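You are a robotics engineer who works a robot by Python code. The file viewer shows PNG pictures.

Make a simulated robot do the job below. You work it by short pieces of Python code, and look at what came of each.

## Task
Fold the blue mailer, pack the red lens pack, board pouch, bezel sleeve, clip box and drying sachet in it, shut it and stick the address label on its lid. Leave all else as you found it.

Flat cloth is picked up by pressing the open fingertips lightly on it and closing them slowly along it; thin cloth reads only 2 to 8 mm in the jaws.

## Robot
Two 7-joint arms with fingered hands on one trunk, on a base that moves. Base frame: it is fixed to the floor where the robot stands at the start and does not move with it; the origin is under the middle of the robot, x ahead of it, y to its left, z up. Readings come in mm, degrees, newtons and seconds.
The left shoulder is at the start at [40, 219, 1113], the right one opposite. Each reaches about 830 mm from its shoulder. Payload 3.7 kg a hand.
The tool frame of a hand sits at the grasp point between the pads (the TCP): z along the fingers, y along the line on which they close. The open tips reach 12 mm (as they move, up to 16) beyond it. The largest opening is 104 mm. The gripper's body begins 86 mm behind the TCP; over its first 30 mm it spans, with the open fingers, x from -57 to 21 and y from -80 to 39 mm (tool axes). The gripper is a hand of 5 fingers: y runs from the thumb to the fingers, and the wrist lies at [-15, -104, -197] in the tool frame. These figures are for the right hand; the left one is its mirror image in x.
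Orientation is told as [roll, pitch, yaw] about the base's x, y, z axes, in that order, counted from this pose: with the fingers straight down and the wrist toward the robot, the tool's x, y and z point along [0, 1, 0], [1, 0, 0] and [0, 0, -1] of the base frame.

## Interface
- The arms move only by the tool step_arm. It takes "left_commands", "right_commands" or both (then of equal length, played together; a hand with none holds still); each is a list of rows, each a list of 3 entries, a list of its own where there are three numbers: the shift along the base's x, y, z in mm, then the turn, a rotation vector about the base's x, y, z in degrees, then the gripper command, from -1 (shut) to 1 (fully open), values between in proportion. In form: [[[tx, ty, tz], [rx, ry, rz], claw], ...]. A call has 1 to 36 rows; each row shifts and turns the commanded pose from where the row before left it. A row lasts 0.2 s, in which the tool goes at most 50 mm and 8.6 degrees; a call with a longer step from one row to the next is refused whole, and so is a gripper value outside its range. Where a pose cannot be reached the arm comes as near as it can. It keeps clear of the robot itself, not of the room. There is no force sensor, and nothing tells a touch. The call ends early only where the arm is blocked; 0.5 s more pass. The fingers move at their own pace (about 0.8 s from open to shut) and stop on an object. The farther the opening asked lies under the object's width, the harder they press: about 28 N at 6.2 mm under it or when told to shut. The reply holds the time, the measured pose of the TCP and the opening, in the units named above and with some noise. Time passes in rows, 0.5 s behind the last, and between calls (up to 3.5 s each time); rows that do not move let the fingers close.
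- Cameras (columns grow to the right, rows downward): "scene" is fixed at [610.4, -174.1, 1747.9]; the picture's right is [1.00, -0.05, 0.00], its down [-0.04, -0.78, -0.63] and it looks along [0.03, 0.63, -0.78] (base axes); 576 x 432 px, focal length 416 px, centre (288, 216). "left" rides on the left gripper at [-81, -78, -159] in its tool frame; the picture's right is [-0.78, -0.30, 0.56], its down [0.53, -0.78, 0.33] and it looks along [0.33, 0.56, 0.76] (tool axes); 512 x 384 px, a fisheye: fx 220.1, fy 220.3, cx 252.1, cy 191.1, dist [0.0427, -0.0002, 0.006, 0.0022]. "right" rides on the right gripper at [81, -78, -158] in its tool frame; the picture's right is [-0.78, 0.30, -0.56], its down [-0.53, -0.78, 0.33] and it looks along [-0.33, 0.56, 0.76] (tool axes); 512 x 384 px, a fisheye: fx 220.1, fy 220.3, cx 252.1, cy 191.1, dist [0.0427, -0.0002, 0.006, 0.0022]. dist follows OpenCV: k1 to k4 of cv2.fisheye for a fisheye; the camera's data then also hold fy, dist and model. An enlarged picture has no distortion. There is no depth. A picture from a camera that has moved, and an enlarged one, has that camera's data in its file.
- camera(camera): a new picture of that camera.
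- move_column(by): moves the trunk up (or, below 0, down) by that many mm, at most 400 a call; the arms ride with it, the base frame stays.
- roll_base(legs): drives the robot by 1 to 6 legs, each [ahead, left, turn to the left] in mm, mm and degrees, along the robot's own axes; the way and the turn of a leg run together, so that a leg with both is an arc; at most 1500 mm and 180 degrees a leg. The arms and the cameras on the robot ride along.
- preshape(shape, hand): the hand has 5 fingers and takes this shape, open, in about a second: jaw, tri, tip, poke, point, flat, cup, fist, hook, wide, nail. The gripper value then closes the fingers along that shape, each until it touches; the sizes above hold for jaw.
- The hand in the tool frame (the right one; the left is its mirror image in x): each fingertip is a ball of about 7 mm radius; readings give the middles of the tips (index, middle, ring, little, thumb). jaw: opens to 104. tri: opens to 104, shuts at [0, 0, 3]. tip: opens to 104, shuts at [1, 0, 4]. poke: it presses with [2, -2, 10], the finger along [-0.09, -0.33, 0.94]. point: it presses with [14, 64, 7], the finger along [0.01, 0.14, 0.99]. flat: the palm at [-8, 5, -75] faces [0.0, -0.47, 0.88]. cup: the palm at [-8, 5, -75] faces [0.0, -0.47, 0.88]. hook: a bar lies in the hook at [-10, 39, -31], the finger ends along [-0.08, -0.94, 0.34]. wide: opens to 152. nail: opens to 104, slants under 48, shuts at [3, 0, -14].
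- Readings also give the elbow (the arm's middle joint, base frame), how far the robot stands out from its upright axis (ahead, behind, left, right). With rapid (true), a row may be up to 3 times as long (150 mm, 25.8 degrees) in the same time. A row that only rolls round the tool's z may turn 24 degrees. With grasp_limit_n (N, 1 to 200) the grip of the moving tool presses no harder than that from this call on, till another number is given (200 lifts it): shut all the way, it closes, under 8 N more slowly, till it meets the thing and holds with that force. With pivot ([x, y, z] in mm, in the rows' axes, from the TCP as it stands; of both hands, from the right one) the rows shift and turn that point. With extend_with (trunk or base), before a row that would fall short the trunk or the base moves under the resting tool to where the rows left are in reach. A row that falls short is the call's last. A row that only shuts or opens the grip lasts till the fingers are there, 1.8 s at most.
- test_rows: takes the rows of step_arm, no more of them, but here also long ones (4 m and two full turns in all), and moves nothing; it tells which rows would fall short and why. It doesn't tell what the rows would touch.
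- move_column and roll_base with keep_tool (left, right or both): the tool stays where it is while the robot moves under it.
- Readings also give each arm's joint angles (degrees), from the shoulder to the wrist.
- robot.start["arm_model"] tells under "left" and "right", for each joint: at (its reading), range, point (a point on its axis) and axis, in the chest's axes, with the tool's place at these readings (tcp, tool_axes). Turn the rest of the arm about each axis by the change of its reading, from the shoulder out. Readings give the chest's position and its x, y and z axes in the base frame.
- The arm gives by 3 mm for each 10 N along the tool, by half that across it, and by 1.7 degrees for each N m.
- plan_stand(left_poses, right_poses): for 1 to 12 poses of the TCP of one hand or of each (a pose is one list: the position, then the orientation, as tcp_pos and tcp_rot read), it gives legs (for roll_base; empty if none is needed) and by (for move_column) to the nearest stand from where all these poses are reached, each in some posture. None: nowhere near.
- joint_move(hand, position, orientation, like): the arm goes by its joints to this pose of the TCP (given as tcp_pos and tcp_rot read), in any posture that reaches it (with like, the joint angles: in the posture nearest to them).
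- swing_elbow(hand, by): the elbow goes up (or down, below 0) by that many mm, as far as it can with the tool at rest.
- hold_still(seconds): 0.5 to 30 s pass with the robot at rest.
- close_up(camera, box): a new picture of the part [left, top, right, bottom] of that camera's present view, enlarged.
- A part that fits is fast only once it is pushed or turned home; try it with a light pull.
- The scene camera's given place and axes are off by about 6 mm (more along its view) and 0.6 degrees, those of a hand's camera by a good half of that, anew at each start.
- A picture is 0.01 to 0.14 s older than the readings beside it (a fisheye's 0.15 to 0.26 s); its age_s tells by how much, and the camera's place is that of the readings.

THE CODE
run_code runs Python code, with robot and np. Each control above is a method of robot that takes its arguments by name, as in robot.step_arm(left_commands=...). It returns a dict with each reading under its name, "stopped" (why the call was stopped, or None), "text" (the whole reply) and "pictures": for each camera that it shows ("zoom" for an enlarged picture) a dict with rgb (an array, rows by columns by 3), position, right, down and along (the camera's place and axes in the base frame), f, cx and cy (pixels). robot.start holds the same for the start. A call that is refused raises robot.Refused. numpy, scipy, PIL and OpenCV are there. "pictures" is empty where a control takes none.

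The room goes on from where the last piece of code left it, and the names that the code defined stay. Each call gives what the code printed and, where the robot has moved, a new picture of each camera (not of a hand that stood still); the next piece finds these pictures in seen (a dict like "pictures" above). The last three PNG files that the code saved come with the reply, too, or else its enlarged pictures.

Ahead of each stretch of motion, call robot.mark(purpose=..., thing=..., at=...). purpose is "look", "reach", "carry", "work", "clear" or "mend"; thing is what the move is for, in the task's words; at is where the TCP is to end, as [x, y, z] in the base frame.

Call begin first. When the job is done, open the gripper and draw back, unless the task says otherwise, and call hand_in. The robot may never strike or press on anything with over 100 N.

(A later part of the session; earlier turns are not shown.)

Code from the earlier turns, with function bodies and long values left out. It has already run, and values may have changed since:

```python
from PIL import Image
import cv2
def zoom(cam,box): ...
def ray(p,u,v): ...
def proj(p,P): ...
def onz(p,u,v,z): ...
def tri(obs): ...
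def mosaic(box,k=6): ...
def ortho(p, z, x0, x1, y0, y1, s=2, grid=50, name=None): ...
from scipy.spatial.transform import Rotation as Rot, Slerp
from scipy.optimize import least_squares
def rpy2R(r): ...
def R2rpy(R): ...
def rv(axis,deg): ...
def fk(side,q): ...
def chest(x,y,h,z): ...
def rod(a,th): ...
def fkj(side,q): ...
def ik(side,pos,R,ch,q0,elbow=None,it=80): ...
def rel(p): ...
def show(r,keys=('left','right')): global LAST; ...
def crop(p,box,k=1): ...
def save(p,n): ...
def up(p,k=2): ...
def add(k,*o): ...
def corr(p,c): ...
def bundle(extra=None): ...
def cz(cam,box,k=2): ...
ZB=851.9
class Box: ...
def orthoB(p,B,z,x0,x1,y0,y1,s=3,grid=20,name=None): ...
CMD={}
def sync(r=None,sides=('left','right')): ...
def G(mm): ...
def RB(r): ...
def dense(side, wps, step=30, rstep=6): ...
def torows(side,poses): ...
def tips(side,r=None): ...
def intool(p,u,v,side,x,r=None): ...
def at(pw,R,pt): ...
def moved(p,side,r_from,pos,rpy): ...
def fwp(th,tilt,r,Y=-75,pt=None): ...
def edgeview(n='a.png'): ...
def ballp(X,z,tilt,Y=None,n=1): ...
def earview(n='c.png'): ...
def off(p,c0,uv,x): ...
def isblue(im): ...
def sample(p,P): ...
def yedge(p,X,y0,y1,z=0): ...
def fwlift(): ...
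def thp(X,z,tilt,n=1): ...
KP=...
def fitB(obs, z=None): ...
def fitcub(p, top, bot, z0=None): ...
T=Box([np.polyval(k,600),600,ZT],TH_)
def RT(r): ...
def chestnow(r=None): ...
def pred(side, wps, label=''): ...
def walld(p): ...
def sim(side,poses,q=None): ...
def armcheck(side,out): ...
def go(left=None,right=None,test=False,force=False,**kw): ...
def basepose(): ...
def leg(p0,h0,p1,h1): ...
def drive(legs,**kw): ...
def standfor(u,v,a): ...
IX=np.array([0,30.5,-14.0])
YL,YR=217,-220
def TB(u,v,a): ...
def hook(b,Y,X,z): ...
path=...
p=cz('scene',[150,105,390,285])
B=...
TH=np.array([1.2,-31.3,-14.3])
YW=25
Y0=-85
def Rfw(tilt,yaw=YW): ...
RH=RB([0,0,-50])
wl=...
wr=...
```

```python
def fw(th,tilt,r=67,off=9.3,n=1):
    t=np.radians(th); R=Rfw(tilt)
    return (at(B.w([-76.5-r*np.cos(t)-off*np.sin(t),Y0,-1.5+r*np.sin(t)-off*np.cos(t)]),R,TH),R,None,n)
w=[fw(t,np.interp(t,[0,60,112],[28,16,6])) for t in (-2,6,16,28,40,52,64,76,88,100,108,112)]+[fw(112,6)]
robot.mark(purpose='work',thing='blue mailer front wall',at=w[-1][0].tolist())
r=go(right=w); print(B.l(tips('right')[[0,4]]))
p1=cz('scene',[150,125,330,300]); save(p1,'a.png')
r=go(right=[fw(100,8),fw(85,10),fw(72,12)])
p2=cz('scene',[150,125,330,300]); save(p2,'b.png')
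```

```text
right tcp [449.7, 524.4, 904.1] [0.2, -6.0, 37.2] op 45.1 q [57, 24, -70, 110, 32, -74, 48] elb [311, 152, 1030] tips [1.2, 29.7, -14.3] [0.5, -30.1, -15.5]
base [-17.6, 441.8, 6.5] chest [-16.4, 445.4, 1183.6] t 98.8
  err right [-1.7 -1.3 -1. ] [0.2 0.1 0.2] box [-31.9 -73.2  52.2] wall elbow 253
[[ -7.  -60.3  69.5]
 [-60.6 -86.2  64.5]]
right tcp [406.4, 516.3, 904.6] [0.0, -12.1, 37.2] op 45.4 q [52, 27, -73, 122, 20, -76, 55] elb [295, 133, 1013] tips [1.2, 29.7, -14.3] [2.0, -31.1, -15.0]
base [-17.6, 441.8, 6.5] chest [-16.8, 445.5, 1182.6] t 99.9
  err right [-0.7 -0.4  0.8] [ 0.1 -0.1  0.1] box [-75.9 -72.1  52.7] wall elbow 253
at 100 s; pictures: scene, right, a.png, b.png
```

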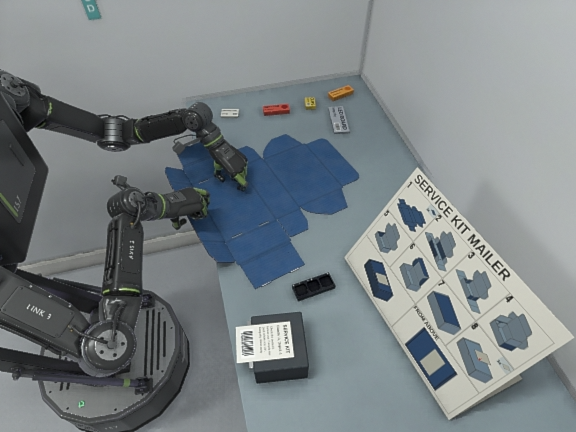

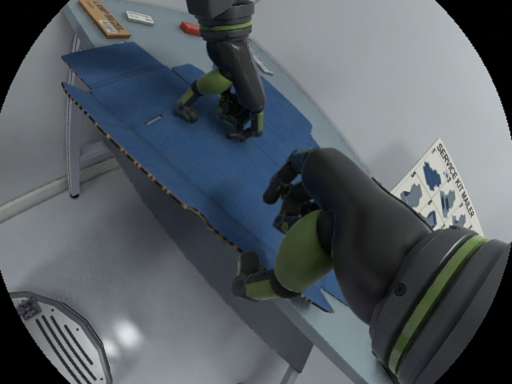

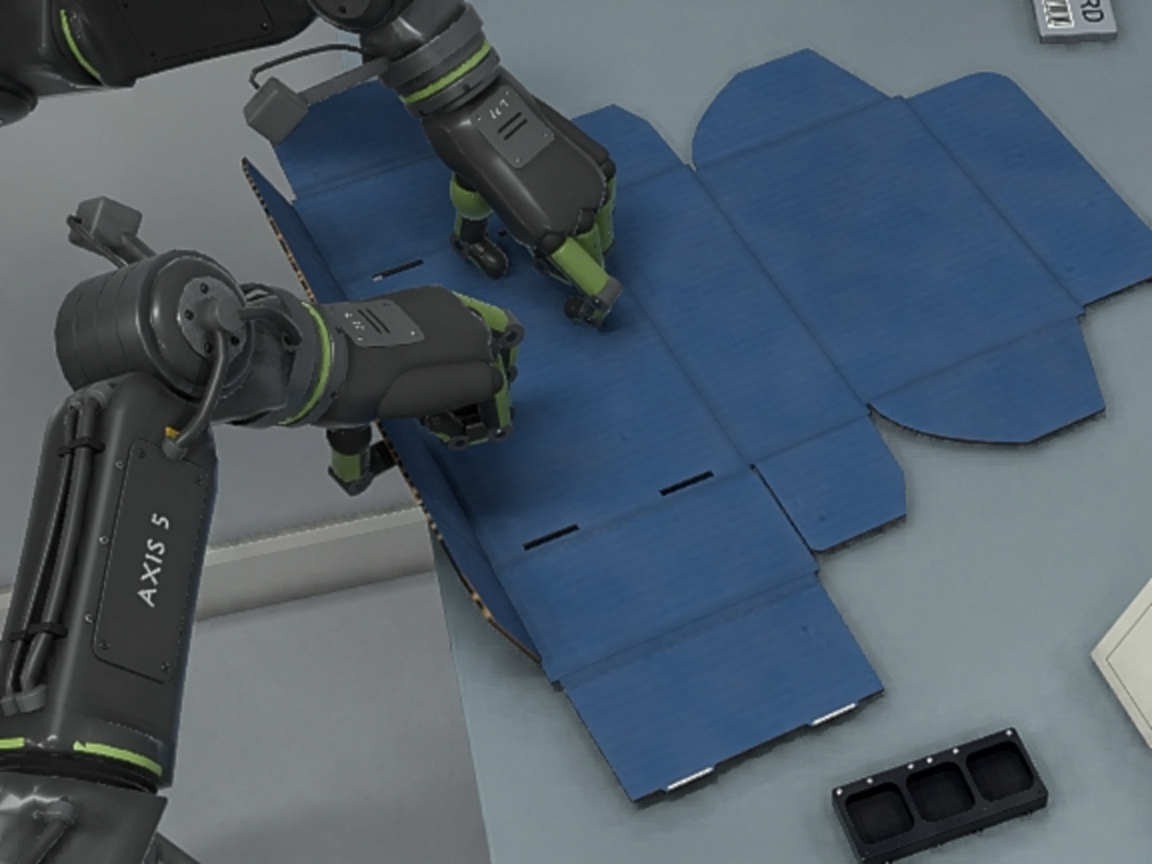

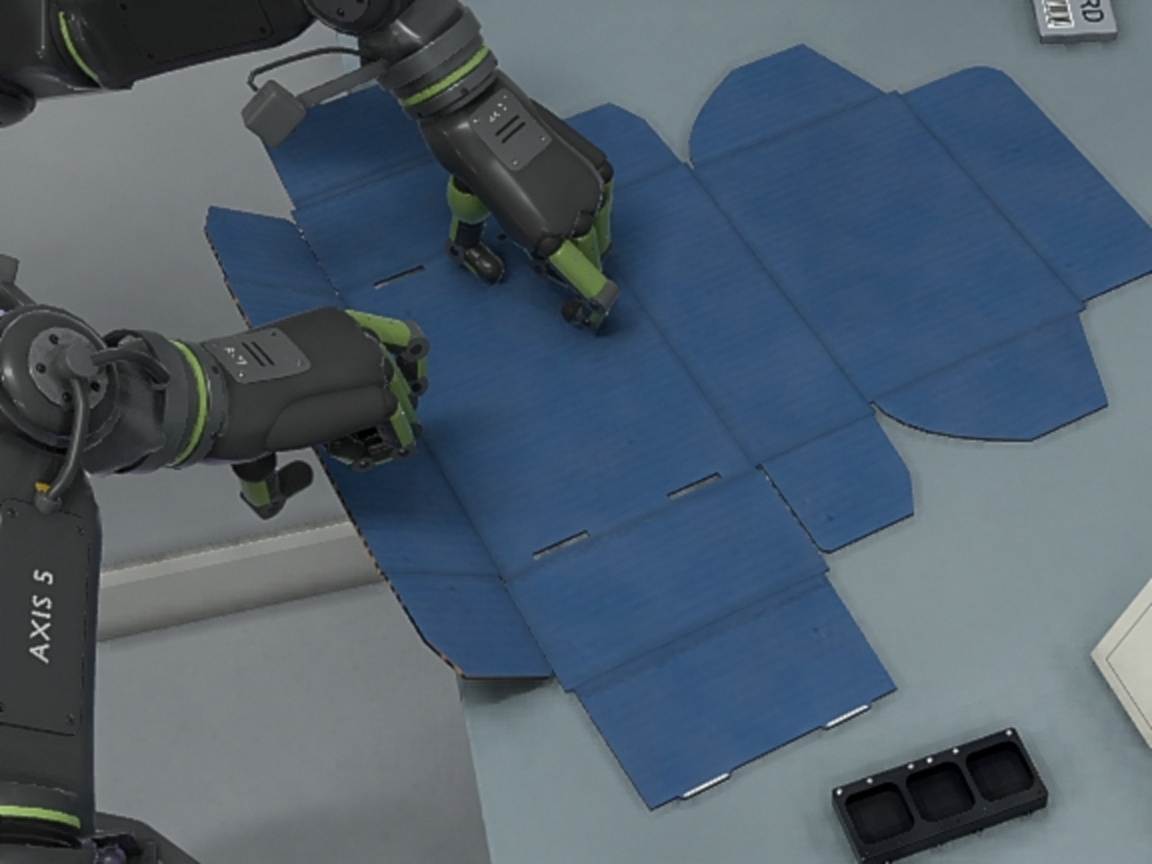

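```python
HZ=-1.5
def mir(P): return [(x,-y) for x,y in P]
earF=[(-79.5,118),(-79.5,186),(-83.5,190),(-136.7,190),(-149,165),(-152,118)]
earB=[(-x,y) for x,y in earF]
lidf=[(157.5,110),(158,120),(163,134),(173,148),(190,162),(220.7,179),(273.6,179),(297,110)]
tuckp=[(303.5,105),(351,105),(363,102),(372,94),(376,80),(376,-80),(372,-94),(363,-102),(351,-105),(303.5,-105)]
outer=[(-78,120.5),(-78,199.3),(78,199.3),(78,120.5)]; bridge=[(-73.5,199.3),(-73.5,205.3),(73.5,205.3),(73.5,199.3)]
inner=[(-73.5,205.3),(-70.5,281.4),(-55,281.4),(-53,284.7),(-27,284.7),(-25,281.4),(25,281.4),(27,284.7),(53,284.7),(55,281.4),(70.5,281.4),(73.5,205.3)]
PAN={'base':(None,None,None,[(-76.5,-120.5),(-76.5,120.5),(76.5,120.5),(76.5,-120.5)]),
'fw':('base',(-76.5,0),(0,1,0),[(-76.5,118),(-154.3,118),(-154.3,11.3),(-143.5,0),(-154.3,-11.3),(-154.3,-118),(-76.5,-118)]),
'bw':('base',(76.5,0),(0,-1,0),[(76.5,118),(154.5,118),(154.5,-118),(76.5,-118)]),
'lid':('bw',(154.5,0),(0,-1,0),[(154.5,110),(303.5,110),(303.5,-110),(154.5,-110)]),
'tuck':('lid',(303.5,0),(0,-1,0),tuckp)}
for S,sg in (('L',1),('R',-1)):
    f=(lambda P:P) if sg>0 else mir
    PAN['eF'+S]=('fw',(0,118*sg),(sg,0,0),f(earF)); PAN['eB'+S]=('bw',(0,118*sg),(sg,0,0),f(earB)); PAN['lf'+S]=('lid',(0,110*sg),(sg,0,0),f(lidf))
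    PAN['s'+S]=('base',(0,120.5*sg),(sg,0,0),f(outer)); PAN['b'+S]=('s'+S,(0,199.3*sg),(sg,0,0),f(bridge)); PAN['i'+S]=('b'+S,(0,205.3*sg),(sg,0,0),f(inner))
ANG={k:0.0 for k in PAN if k!='base'}
def ptf(name,A):
    par,p,ax,_=PAN[name]
    if par is None: return np.eye(3),np.zeros(3)
    R0,t0=ptf(par,A); R=rod(np.array(ax,float),np.radians(A[name])); c=np.array([p[0],p[1],HZ])
    return R0@R,R0@(c-R@c)+t0
def PP(name,x,y,z=0,A=None):   # box-frame point of a panel
    R,t=ptf(name,ANG if A is None else {**ANG,**A}); return R@np.array([x,y,z],float)+t
def fitM(obs,free,pose=('x','y','h'),A0=None,apply=True):
    # obs: (pic,u,v,panel,x,y[,z])
    global B
    A=dict(ANG); A.update(A0 or {}); keys=list(pose)+list(free)
    v0={'x':B.c[0],'y':B.c[1],'h':B.h,'z':ZB,'pitch':0,'roll':0}
    def mk(x):
        d=dict(v0); a=dict(A)
        for k,v in zip(keys,x): (d if k in v0 else a)[k]=v
        b=Box([d['x'],d['y'],d['z']],d['h']); b.R=b.R@Rot.from_euler('xy',[d['roll'],d['pitch']],degrees=True).as_matrix(); return b,a
    def f(x):
        b,a=mk(x); return np.concatenate([proj(o[0],b.w(PP(o[3],o[4],o[5],o[6] if len(o)>6 else 0,a)))-[o[1],o[2]] for o in obs])
    s=least_squares(f,[v0[k] if k in v0 else A[k] for k in keys],loss='soft_l1',f_scale=3)
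    b,a=mk(s.x); print({k:round(float(v),1) for k,v in zip(keys,s.x)},'T',T.l(b.c),round(b.h-T.h,1),'res',np.round(s.fun).astype(int).reshape(-1,2).tolist())
    if apply: B=b; ANG.update(a)
    return b,a
def overlay(p,name,b=None,A=None):
    b=b or B; im=p['rgb'].copy()
    for k,(par,_,_,poly) in PAN.items():
        P=[np.array(poly[i])*(1-t)+np.array(poly[(i+1)%len(poly)])*t for i in range(len(poly)) for t in (0,.25,.5,.75)]
        W=np.array([b.w(PP(k,x,y,0,A)) for x,y in P])
        if ((W-p['position'])@p['along']).min()<20 and p.get('model')!='fisheye': continue
        cv2.polylines(im,[np.clip(proj(p,W)*8,-3e4,3e4).astype(np.int32)],True,(255,230,0),1,cv2.LINE_AA,3)
    Image.fromarray(im).save(name)
fitM([(p1,635,800,'base',-70.5,-281.4),(p1,884,690,'base',70.5,-281.4),(p1,906,516,'base',136.7,-190),(p1,807,48,'base',273.6,179),(p1,612,104,'base',136.7,190),(p1,1105,409,'base',273.6,-179),(p1,294,201,'base',-78,199.3),(p1,552,682,'base',-78,-199.3),(p1,818,570,'base',78,-199.3),
 (p1,245,158,'fw',-136.7,190,-1.5),(p1,490,620,'fw',-136.7,-190,-1.5)],['fw'],pose=('x','y','h','z','pitch','roll'),A0={'fw':70},apply=False)
fitM([(p2,651,809,'base',-70.5,-281.4),(p2,896,688,'base',70.5,-281.4),(p2,913,514,'base',136.7,-190),(p2,802,44,'base',273.6,179),(p2,609,103,'base',136.7,190),(p2,1107,405,'base',273.6,-179),(p2,291,212,'base',-78,199.3),(p2,566,691,'base',-78,-199.3),(p2,829,570,'base',78,-199.3),
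 (p2,210,207,'fw',-136.7,190),(p2,463,676,'fw',-136.7,-190),(p2,426,641,'fw',-149,-165)],['fw'],A0={'fw':40})
overlay(p2,'a.png')
```

```text
{'x': 491.6, 'y': 611.4, 'h': 25.3, 'z': 852.8, 'pitch': 1.0, 'roll': -0.3, 'fw': 66.8} T [76.4 -4.4  3.9] 13.3 res [[-2, 1], [-1, -3], [0, -2], [1, 1], [2, -1], [0, 2], [-2, 1], [0, 0], [2, -3], [0, -1], [3, 6]]
{'x': 493.7, 'y': 607.1, 'h': 26.4, 'fw': 36.8} T [77.5 -9.1  3. ] 14.5 res [[-1, 0], [0, 0], [1, -1], [0, 1], [0, 1], [3, -1], [-1, 0], [-1, 0], [0, -2], [0, -1], [2, 2], [-1, 0]]
at 100 s; pictures: a.png
```

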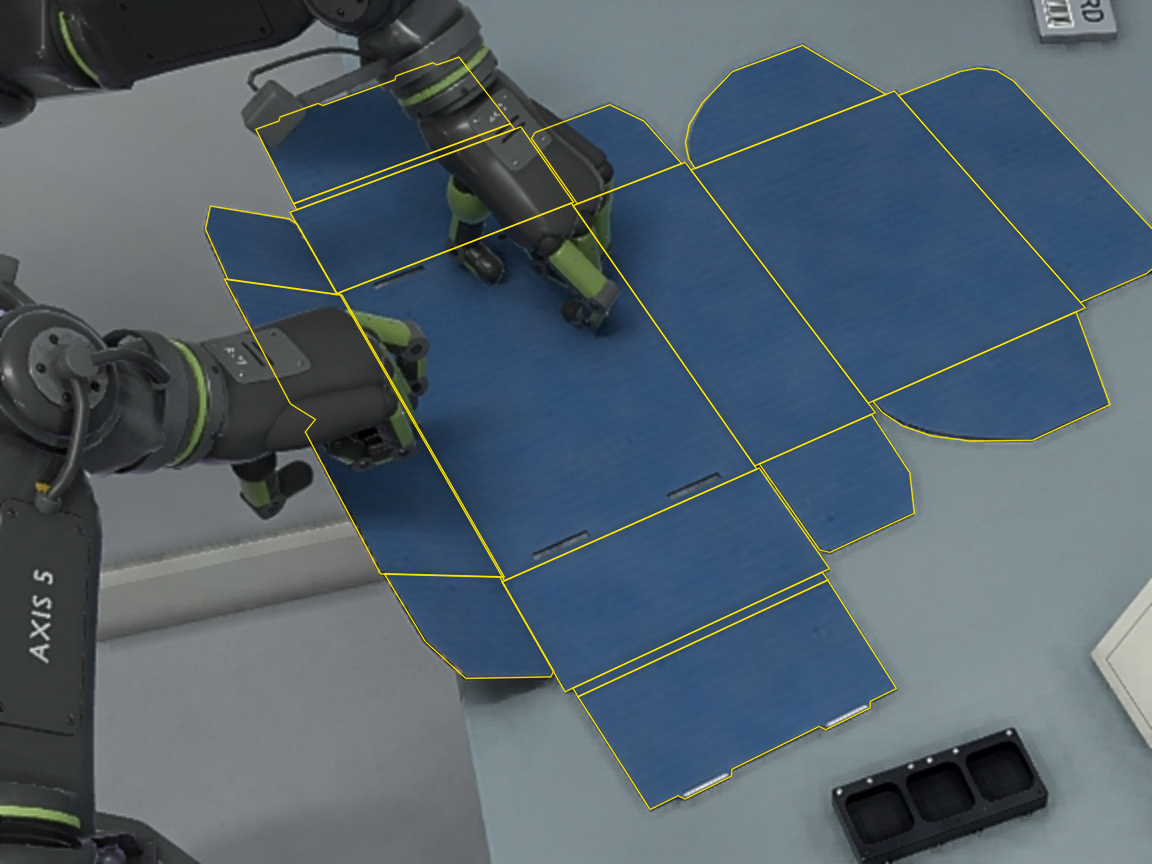

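```python
RH=RB([0,2,-88]); YW=22; Y0=30
def fwb(beta,phi,tilt,r=63,off=9.3,n=1):
    t=np.radians(phi); v=np.array([-153-r*np.cos(t)-off*np.sin(t),0,r*np.sin(t)-off*np.cos(t)])
    v=rv([0,1,0],beta)@v+[76.5,Y0,-1.5]; R=Rfw(tilt,YW); return (at(B.w(v),R,TH),R,None,n)
print('thumb now',B.l(tips('right')[4]),'L',B.l(CMD['left'][0]))
wl=[(CMD['left'][0]+[0,0,18],None,None,2),(B.w([80,125,42]),RB([0,0,-75]),1.0,3),(B.w([131,148,24]),RH,None,3),(B.w([131,148,10]),RH,None,2),(B.w([131,148,2.5]),RH,None,2)]
RH=B.R@rv([0,0,1],-88)@rpy2R([0,2,0]); wl=[(w[0],RH if i>1 else w[1],w[2],w[3]) for i,w in enumerate(wl)]
Ra=Rfw(25,YW)
wr=[(CMD['right'][0]+B.R@[-12,0,14],None,None,1),(at(B.w([-150,-20,62]),Ra,TH),Ra,None,3),(at(B.w([-158,Y0,45]),Ra,TH),Ra,None,2),(at(B.w([-152,Y0,26]),Ra,TH),Ra,None,2),fwb(0,34,25,n=2)]
go(wl,wr,test=True)
wf=[fwb(b,41+13*min(b/30,1),np.interp(b,[0,65],[25,14])) for b in (0,5,11,18,26,34,42,50,57,62,65,65)]
o=sim('right',dense('right',wr+wf)); print(armcheck('right',o), B.l(wf[-1][0]))
```

```text
thumb now [-151.9  -46.8   60.8] L [25.1 59.1 -8.8]
check left {'err': 0.0, 'wall': 225.9, 'table': 130.2, 'disp': 403.1, 'card': 476.3, 'q': [55.0, 26.0, -22.0, 46.0, 67.0, -86.0, -71.0], 'elbowT': [-139.0, 262.0, 185.0]}
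check right {'err': 0.0, 'wall': 627.0, 'table': 177.9, 'disp': 179.3, 'card': 479.2, 'q': [45.0, 20.0, -78.0, 115.0, 2.0, -58.0, 54.0], 'elbowT': [-227.0, -396.0, 121.0]}
12 every row is in reach
left fingertips at the last pose, as now bent (base frame): [[558.0, 771.0, 868.0], [552.0, 805.0, 902.0], [565.0, 815.0, 910.0], [573.0, 821.0, 917.0], [527.0, 824.0, 870.0]]
right fingertips at the last pose, as now bent (base frame): [[396.0, 616.0, 903.0], [374.0, 575.0, 919.0], [382.0, 560.0, 926.0], [389.0, 550.0, 930.0], [359.0, 574.0, 879.0]]
{'err': np.float64(0.012709467583705879), 'wall': np.float64(567.9234478438611), 'table': np.float64(177.92835144141094), 'disp': np.float64(148.395323574079), 'card': np.float64(425.4865038733525), 'q': array([ 78.,  -0., -66.,  73.,  47., -63.,  28.]), 'elbowT': array([-124., -293.,  273.])} [ 66.1  41.6 190.5]
at 100 s; pictures: scene
```

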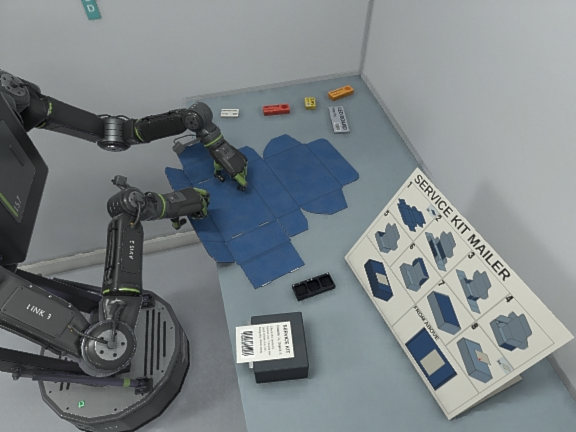

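```python
robot.mark(purpose='reach',thing='blue mailer back wall',at=wl[-1][0].tolist())
r=go(wl,wr); print(B.l(tips('left')[[0,4]]),B.l(tips('right')[[0,4]]))
p=cz('scene',[150,105,370,310]); overlay(p,'a.png')
```

```text
left tcp [546.3, 798.8, 859.8] [0.0, 0.8, -61.6] op 97.3 q [55, 26, -21, 47, 67, -86, -71] elb [227, 829, 1038] tips [0.2, 58.2, 1.3] [-0.4, -59.2, 1.9]
right tcp [384.4, 598.8, 877.9] [0.5, -25.0, 48.5] op 45.4 q [44, 21, -78, 115, 3, -57, 53] elb [270, 165, 967] tips [1.2, 29.7, -14.3] [2.0, -31.1, -15.0]
base [-17.7, 441.8, 6.5] chest [-16.1, 445.7, 1184.2] t 103.2
  err left [1.3 0.8 5.4] [-1.1 -0.6 -0. ] box [132.5 148.2   7.9] wall elbow 252
  err right [ 0.3 -0.5 -0.3] [0.3 0.3 0.3] box [-101.5   41.2   26. ] wall elbow 252
[[134.7  90.    5.8]
 [130.1 207.3   6.8]] [[ -82.6   50.    51.5]
 [-134.2   30.    26.5]]
at 103 s; pictures: scene, right, left, a.png
```

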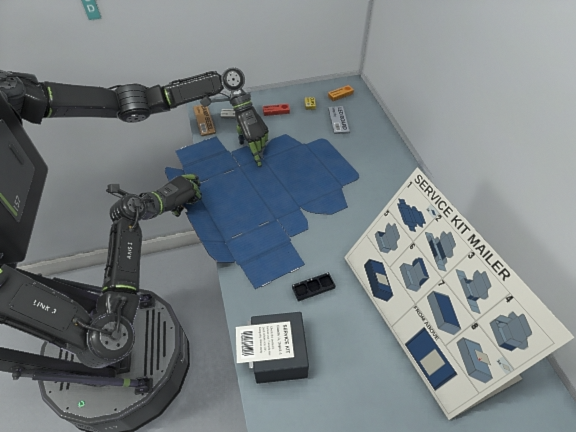

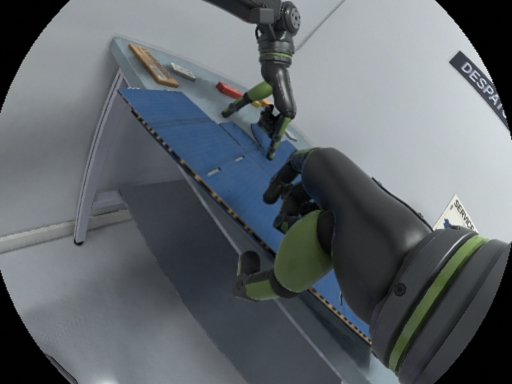

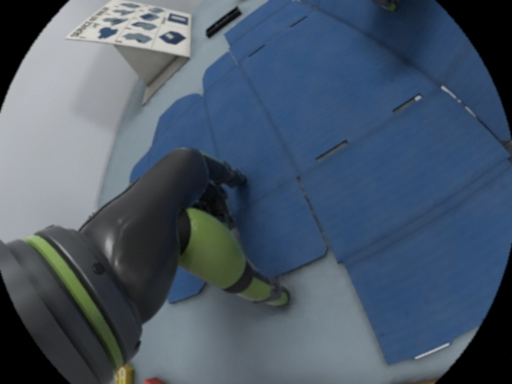

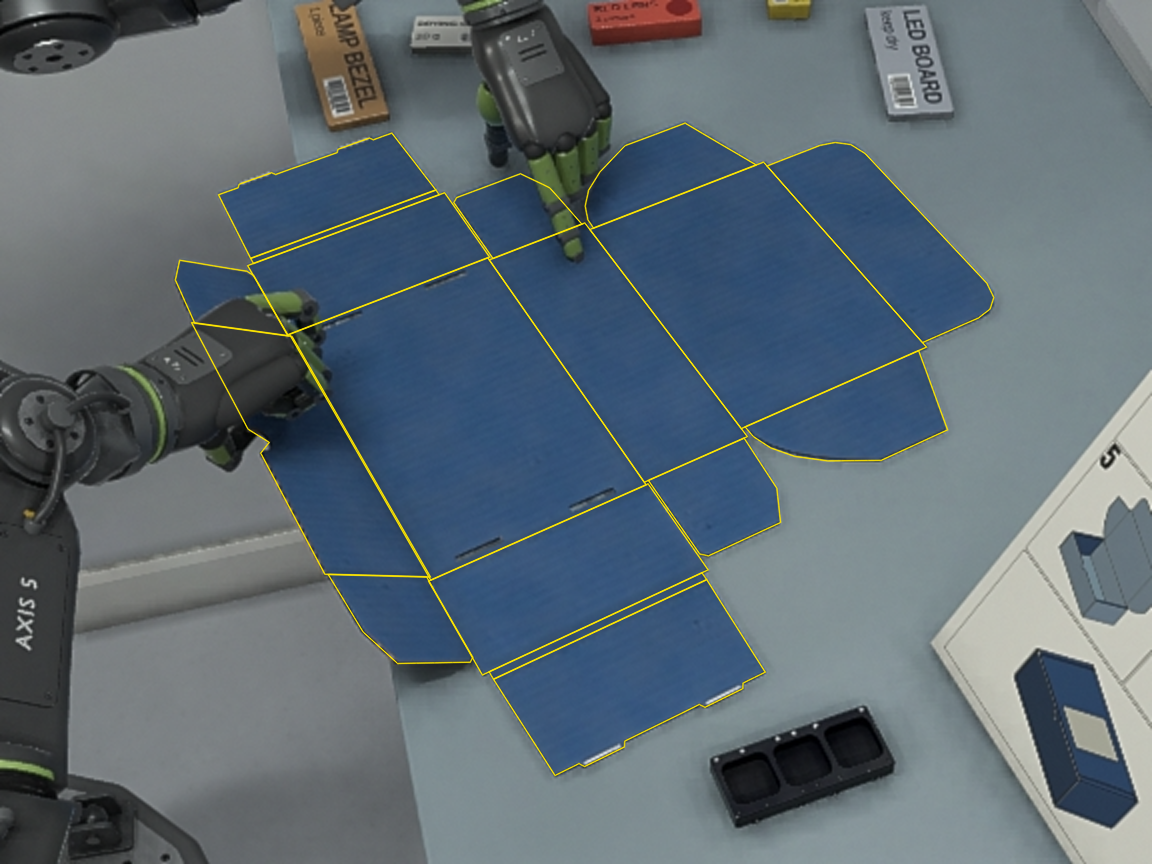

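```python
robot.mark(purpose='work',thing='blue mailer back wall',at=wf[-1][0].tolist())
r=go([(CMD['left'][0]-[0,0,2.5],None,None,1)],wf[:7]); print(B.l(tips('left')[[0,4]]),B.l(tips('right')[[0,4]]))
def tipped(beta):
    b=Box(B.c,B.h); R=rv([0,1,0],beta); c=np.array([76.5,0,HZ]); b.c=B.w(c-R@c); b.R=B.R@R; return b
p=cz('scene',[150,95,370,300]); overlay(p,'a.png',tipped(42),{'fw':54,'bw':42})
```

```text
left tcp [546.7, 797.1, 859.3] [-0.1, 0.3, -61.6] op 91.5 q [55, 26, -21, 47, 67, -86, -71] elb [225, 826, 1033] tips [-0.6, 60.0, 1.9] [-0.4, -59.2, 1.9]
right tcp [464.1, 638.8, 1014.9] [0.0, -17.6, 48.6] op 45.6 q [69, 10, -69, 99, 36, -67, 42] elb [346, 229, 1080] tips [1.2, 29.7, -14.3] [2.0, -31.1, -15.0]
base [-17.6, 441.7, 6.5] chest [-15.7, 445.8, 1183.8] t 105.5
  err left [ 1.7 -0.9  7.4] [-1.5 -0.7 -0. ] box [132.1 146.5   7.4] wall elbow 255
  err right [-4.1 -2.2  2.5] [-0.2  0.2  0.2] box [-12.4  41.5 163. ] wall elbow 255
[[133.5  86.5   5.2]
 [129.7 205.6   5.8]] [[  9.4  51.7 185.6]
 [-44.8  30.5 167.9]]
at 106 s; pictures: scene, right, left, a.png
```

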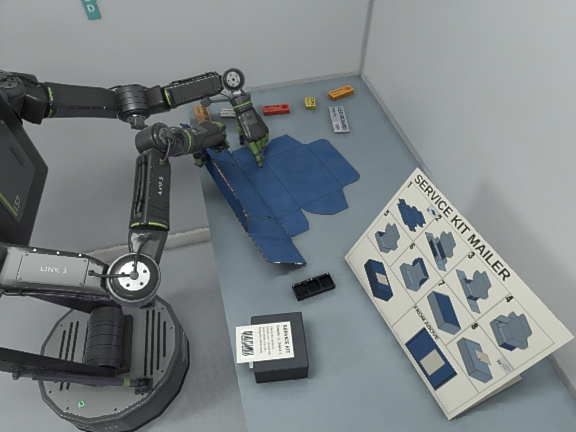

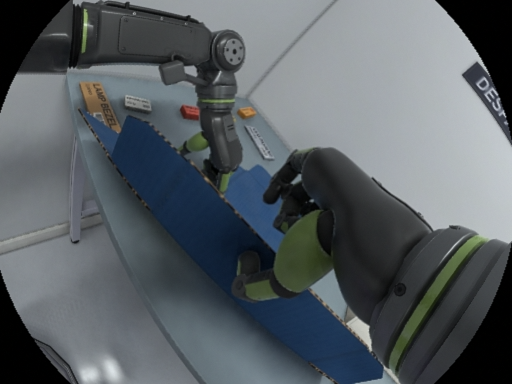

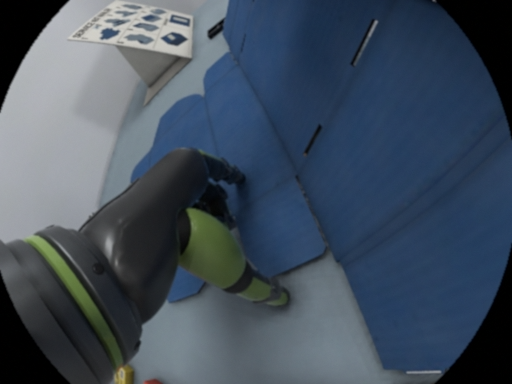

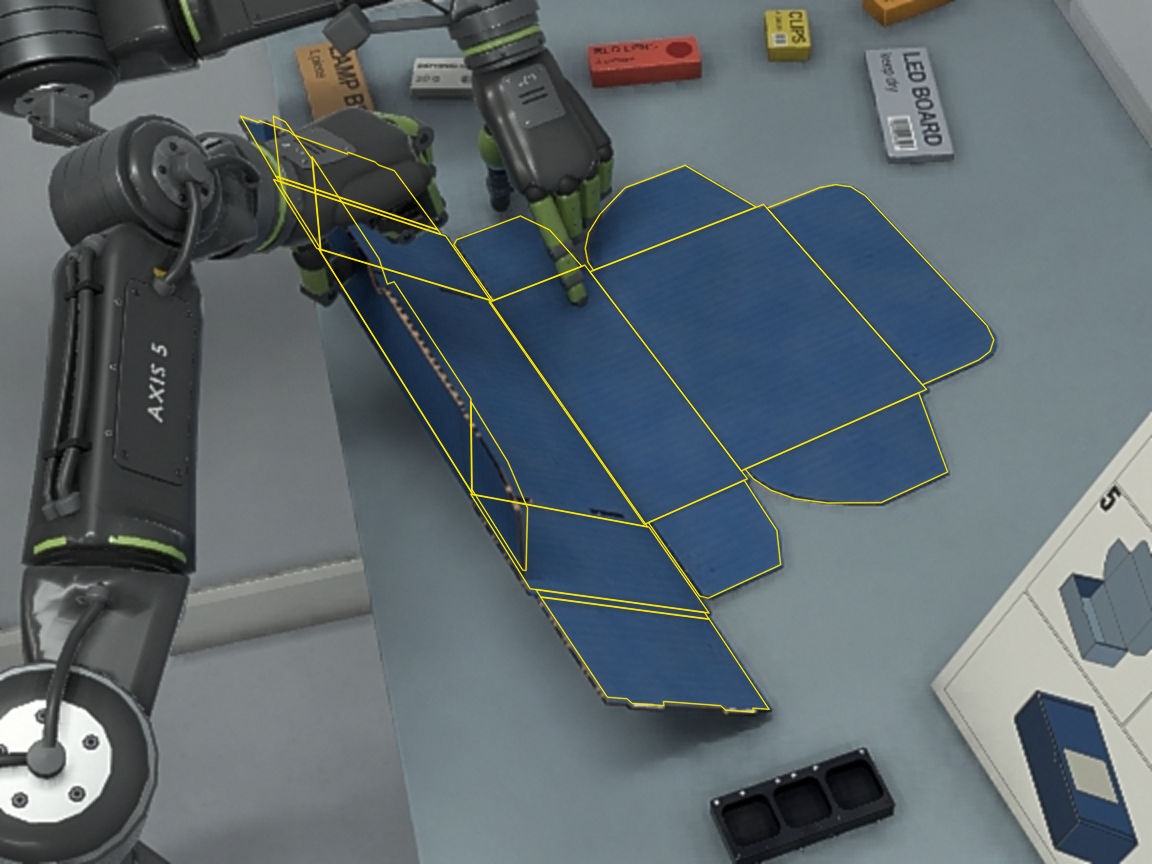

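```python
w=[fwb(b,53,np.interp(b,[0,65],[25,14])) for b in (51,59,65,68,68)]
r=go(right=w); pa=cz('scene',[150,95,370,300]); overlay(pa,'a.png',tipped(67),{'fw':53,'bw':67})
robot.mark(purpose='clear',thing='blue mailer back wall',at=fwb(18,34,22)[0].tolist())
w=[fwb(b,ph,np.interp(b,[0,65],[25,14])) for b,ph in ((62,51),(53,47),(43,43),(33,39),(24,35),(18,30))]
r=go(right=w)
p=cz('scene',[150,95,370,300]); overlay(p,'b.png',tipped(26),{'fw':37,'bw':26})
```

```text
right tcp [539.3, 674.9, 1046.1] [0.4, -14.0, 48.5] op 44.2 q [78, -1, -65, 72, 48, -62, 26] elb [354, 290, 1126] tips [1.2, 29.7, -14.3] [0.6, -30.1, -14.9]
base [-17.6, 441.7, 6.5] chest [-17.4, 445.5, 1183.7] t 109.0
  err right [-3.4 -3.   1.4] [0.3 0.3 0.2] box [ 71.1  40.4 194.2] wall elbow 248
right tcp [396.4, 606.3, 937.8] [0.1, -22.0, 48.6] op 45.9 q [55, 18, -76, 116, 16, -66, 52] elb [307, 185, 1011] tips [1.2, 29.7, -14.3] [1.0, -31.8, -15.8]
base [-17.6, 441.7, 6.5] chest [-17.8, 445.1, 1184.1] t 111.5
  err right [-1.9 -0.   1.1] [0.1 0.  0.2] box [-87.4  42.6  85.9] wall elbow 251
at 112 s; pictures: scene, right, a.png, b.png
```

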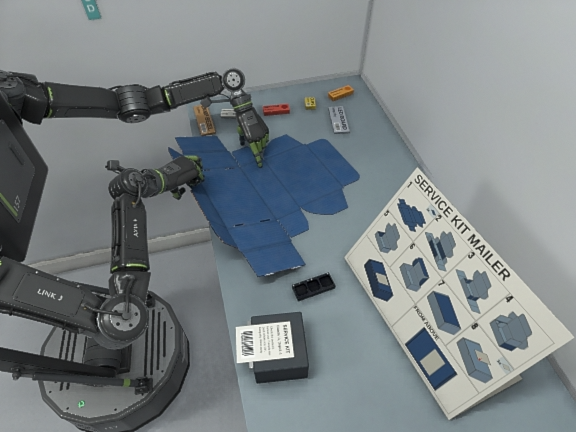

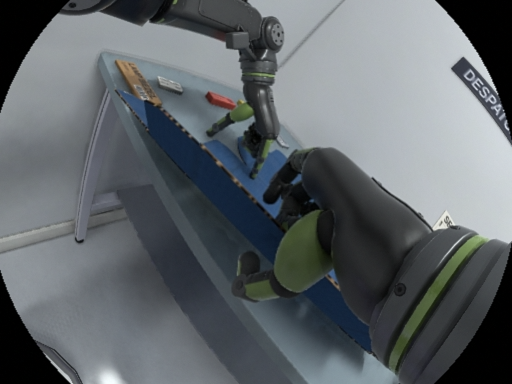

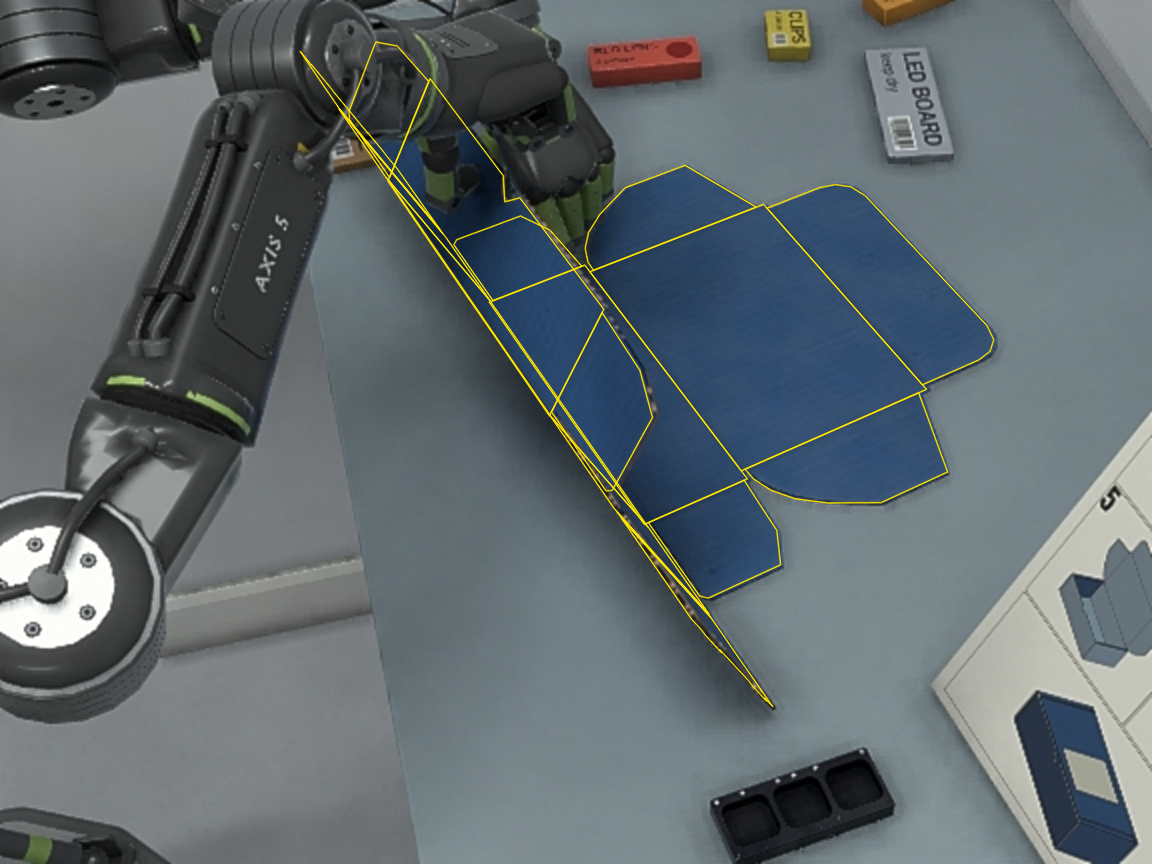

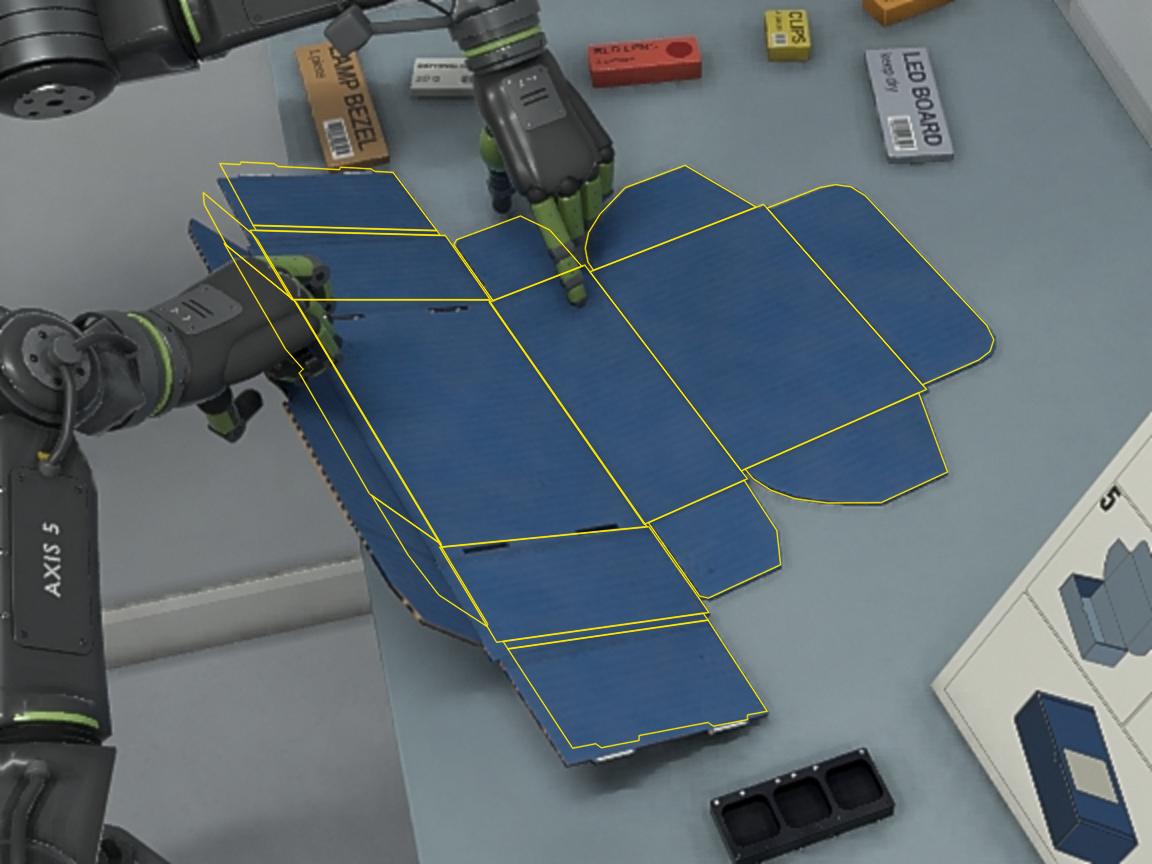

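```python
sync()
robot.mark(purpose='reach',thing='blue mailer lid',at=B.w([250,205,45]).tolist())
wl=[(CMD['left'][0]+[0,0,22],None,None,2),(B.w([128,205,70]),RB([0,6,-45]),G(46),5),(B.w([135,215,75]),RB([0,10,-20]),None,3)]
wr=[(CMD['right'][0]+B.R@[-3,0,22],None,None,2),(B.w([-95,15,140]),RB([0,-8,35]),None,4)]
r=go(wl,wr,rstep=8)
r,D,pa_,pb_=drive([[100,20,0]])
p=cz('scene',[150,95,370,300]); overlay(p,'b.png',tipped(19),{'fw':37,'bw':19})
```

```text
left tcp [518.5, 862.3, 916.3] [-0.4, 11.9, 6.3] op 46.0 q [47, 34, -18, 77, 38, -91, 7] elb [180, 864, 1017] tips [-0.5, 30.1, -14.0] [-0.4, -31.1, -15.3]
right tcp [402.5, 577.2, 990.3] [0.1, -8.0, 61.4] op 45.9 q [70, 20, -70, 112, 53, -69, 32] elb [345, 172, 1086] tips [1.2, 29.7, -14.3] [1.0, -31.8, -15.8]
base [-17.6, 441.7, 6.5] chest [-14.3, 445.9, 1183.0] t 115.3
  err left [ -0.3   2.6 -10.6] [-0.6  1.8 -0.1] box [135.9 217.4  64.4] wall elbow 209
  err right [ 0.6 -1.  -1.6] [ 0.   0.1 -0. ] box [-94.9  13.8 138.4] wall elbow 209
left tcp [614.7, 894.4, 916.7] [-0.4, 11.9, 6.3] op 46.0 q [47, 34, -18, 77, 38, -91, 7] elb [279, 897, 1018] tips [-0.5, 30.1, -14.0] [-0.4, -31.1, -15.3]
right tcp [500.0, 609.3, 990.5] [0.1, -7.9, 61.4] op 45.9 q [70, 20, -70, 112, 53, -69, 32] elb [441, 206, 1085] tips [1.2, 29.7, -14.3] [1.0, -31.8, -15.8]
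base [76.9, 476.6, 6.7] chest [82.1, 478.1, 1184.2] t 117.2
  err left [  2.9  -2.1 -10.2]
  err right [ 4.1 -5.3 -1.4]
at 117 s; pictures: scene, right, left, b.png
```

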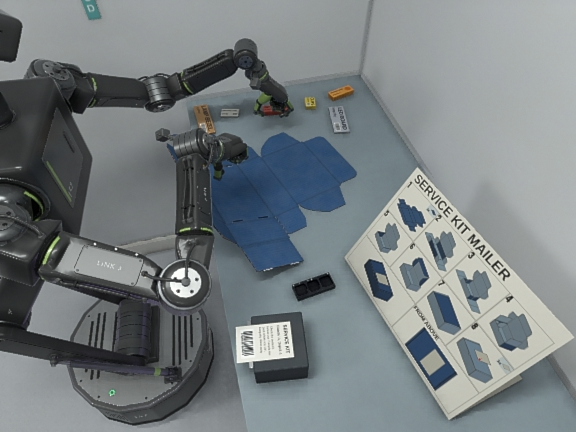

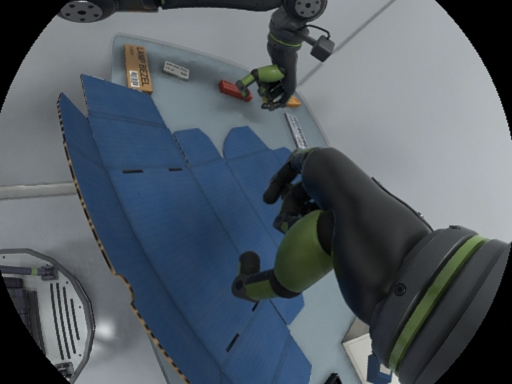

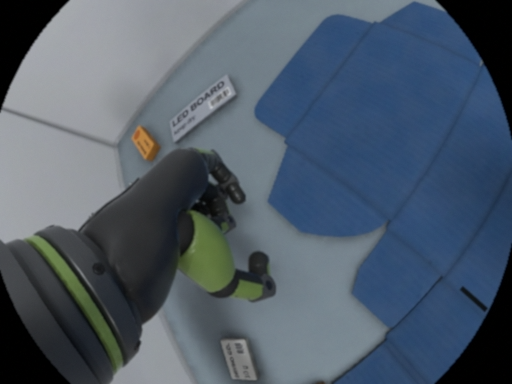

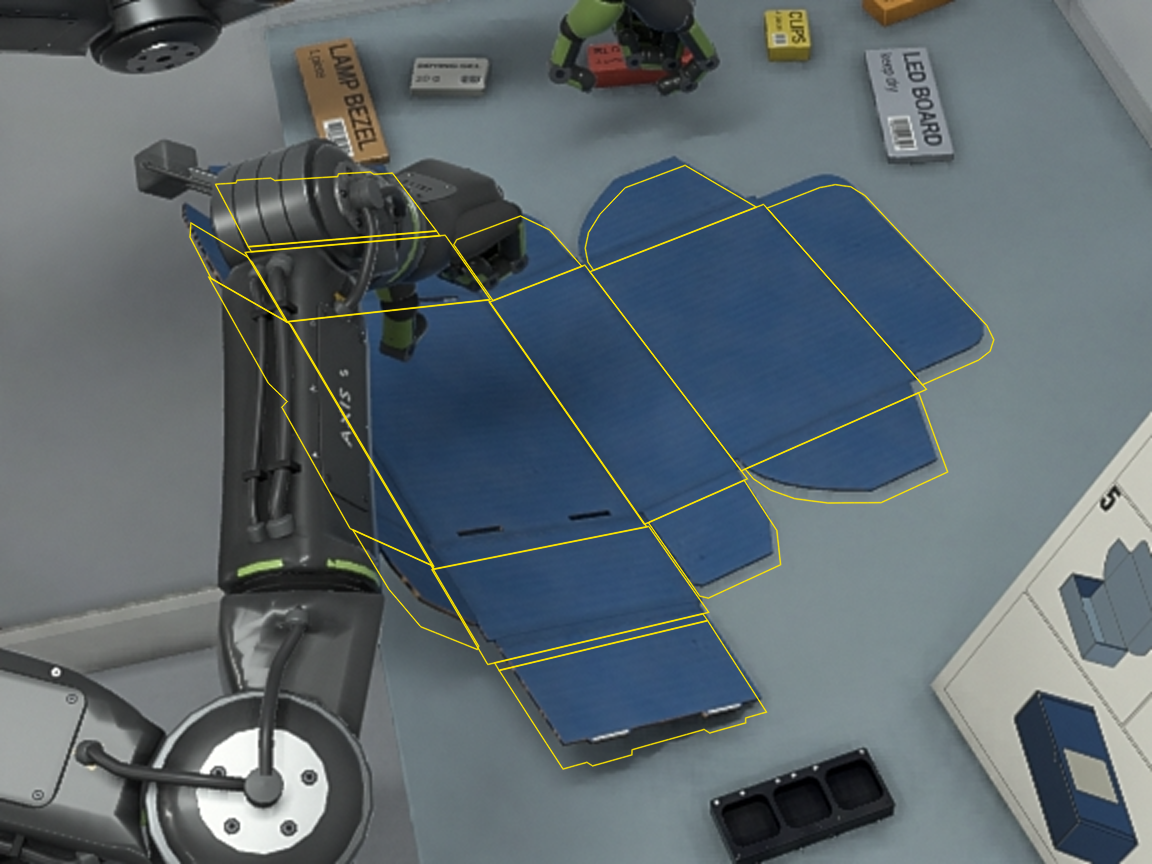

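```python
sync()
obs=[(p,675,156,'lid',273.6,179),(p,936,459,'lid',273.6,-179),(p,873,489,'lid',220.7,-179),(p,773,553,'lid',136.7,-190),(p,755,197,'lid',303.5,110)]
_A=dict(ANG); ANG['bw']=0
fitM(obs,[])
def f(x):
    b=tipped(x[0]); return np.concatenate([proj(p,b.w([-70.5,-281.4,0]))-[565,743],proj(p,b.w([70.5,-281.4,0]))-[758,698],proj(p,b.w(PP('fw',-136.7,190,0,{'fw':x[1]})))-[186,203]])
s=least_squares(f,[22,37]); print(s.x,s.fun)
```

```text
{'x': 488.9, 'y': 615.8, 'h': 26.8} T [74.6  0.4  3. ] 14.9 res [[0, 1], [2, 0], [-1, 1], [0, -1], [-1, -2]]
[23.  32.7] [-2.7 -0.5  1.7 -0.7 -0.8 -0.8]
at 117 s; pictures: none, as the robot has not moved
```

```python
ANG.update(fw=35,bw=23,lid=-10,tuck=-1)
RR=RB([0,0,42]); IX=np.array([-0.5,30.3,-14.0]); RL=RB([0,20,-8])
wr=[(B.w([-10,-20,70]),RR,None,3),(B.w([-10,-20,30]),RR,None,3),(B.w([-10,-20,0]),RR,None,3),(B.w([-10,-20,-12]),RR,None,2)]
wl=[(at(B.w([272,212,42]),RL,IX),RL,None,5)]
go(wl,wr,test=True)
robot.mark(purpose='work',thing='blue mailer',at=wr[-1][0].tolist())
r=go(wl,wr); print(B.l(tips('left')[[0,4]]),B.l(tips('right')[[0,4]]))
p=cz('scene',[170,90,390,290]); overlay(p,'a.png')
pl=cz('left',[200,20,480,290]); overlay(pl,'b.png')
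```

```text
check left {'err': 0.0, 'wall': 199.2, 'table': 128.8, 'disp': 530.6, 'card': 451.1, 'q': [50.0, 33.0, -19.0, 68.0, 34.0, -94.0, 14.0], 'elbowT': [-61.0, 310.0, 176.0]}
check right {'err': 0.0, 'wall': 632.1, 'table': 126.4, 'disp': 78.5, 'card': 322.9, 'q': [59.0, 21.0, -80.0, 101.0, 50.0, -58.0, 18.0], 'elbowT': [-81.0, -390.0, 180.0]}
11 every row is in reach
left fingertips at the last pose, as now bent (base frame): [[635.0, 927.0, 895.0], [612.0, 930.0, 937.0], [607.0, 945.0, 946.0], [604.0, 956.0, 953.0], [581.0, 909.0, 916.0]]
right fingertips at the last pose, as now bent (base frame): [[498.0, 622.0, 854.0], [495.0, 586.0, 887.0], [509.0, 578.0, 896.0], [520.0, 572.0, 901.0], [476.0, 565.0, 855.0]]
left tcp [603.2, 917.3, 890.5] [0.2, 19.9, 18.6] op 46.0 q [50, 33, -19, 68, 34, -94, 14] elb [288, 888, 1027] tips [-0.5, 30.1, -14.0] [-0.4, -31.1, -15.3]
right tcp [487.9, 594.2, 846.8] [0.0, -0.3, 68.8] op 45.7 q [58, 21, -79, 102, 50, -59, 18] elb [415, 200, 1029] tips [1.2, 29.7, -14.3] [1.0, -31.8, -15.8]
base [76.8, 476.6, 6.7] chest [78.6, 476.5, 1182.8] t 119.8
  err left [-1.  -0.2 -0.6] [ 0.2 -0.  -0.3] box [238.1 217.4  38.6] wall elbow 207
  err right [-1.1  0.7  6.9] [ 0.3 -0.1 -0. ] box [-10.6 -18.9  -5.1] wall elbow 207
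[[270.8 212.1  41.5]
 [214.3 220.4  63.6]] [[ 10.6   1.8   9.4]
 [-35.  -39.4  10.5]]
at 120 s; pictures: scene, right, left, a.png, b.png
```

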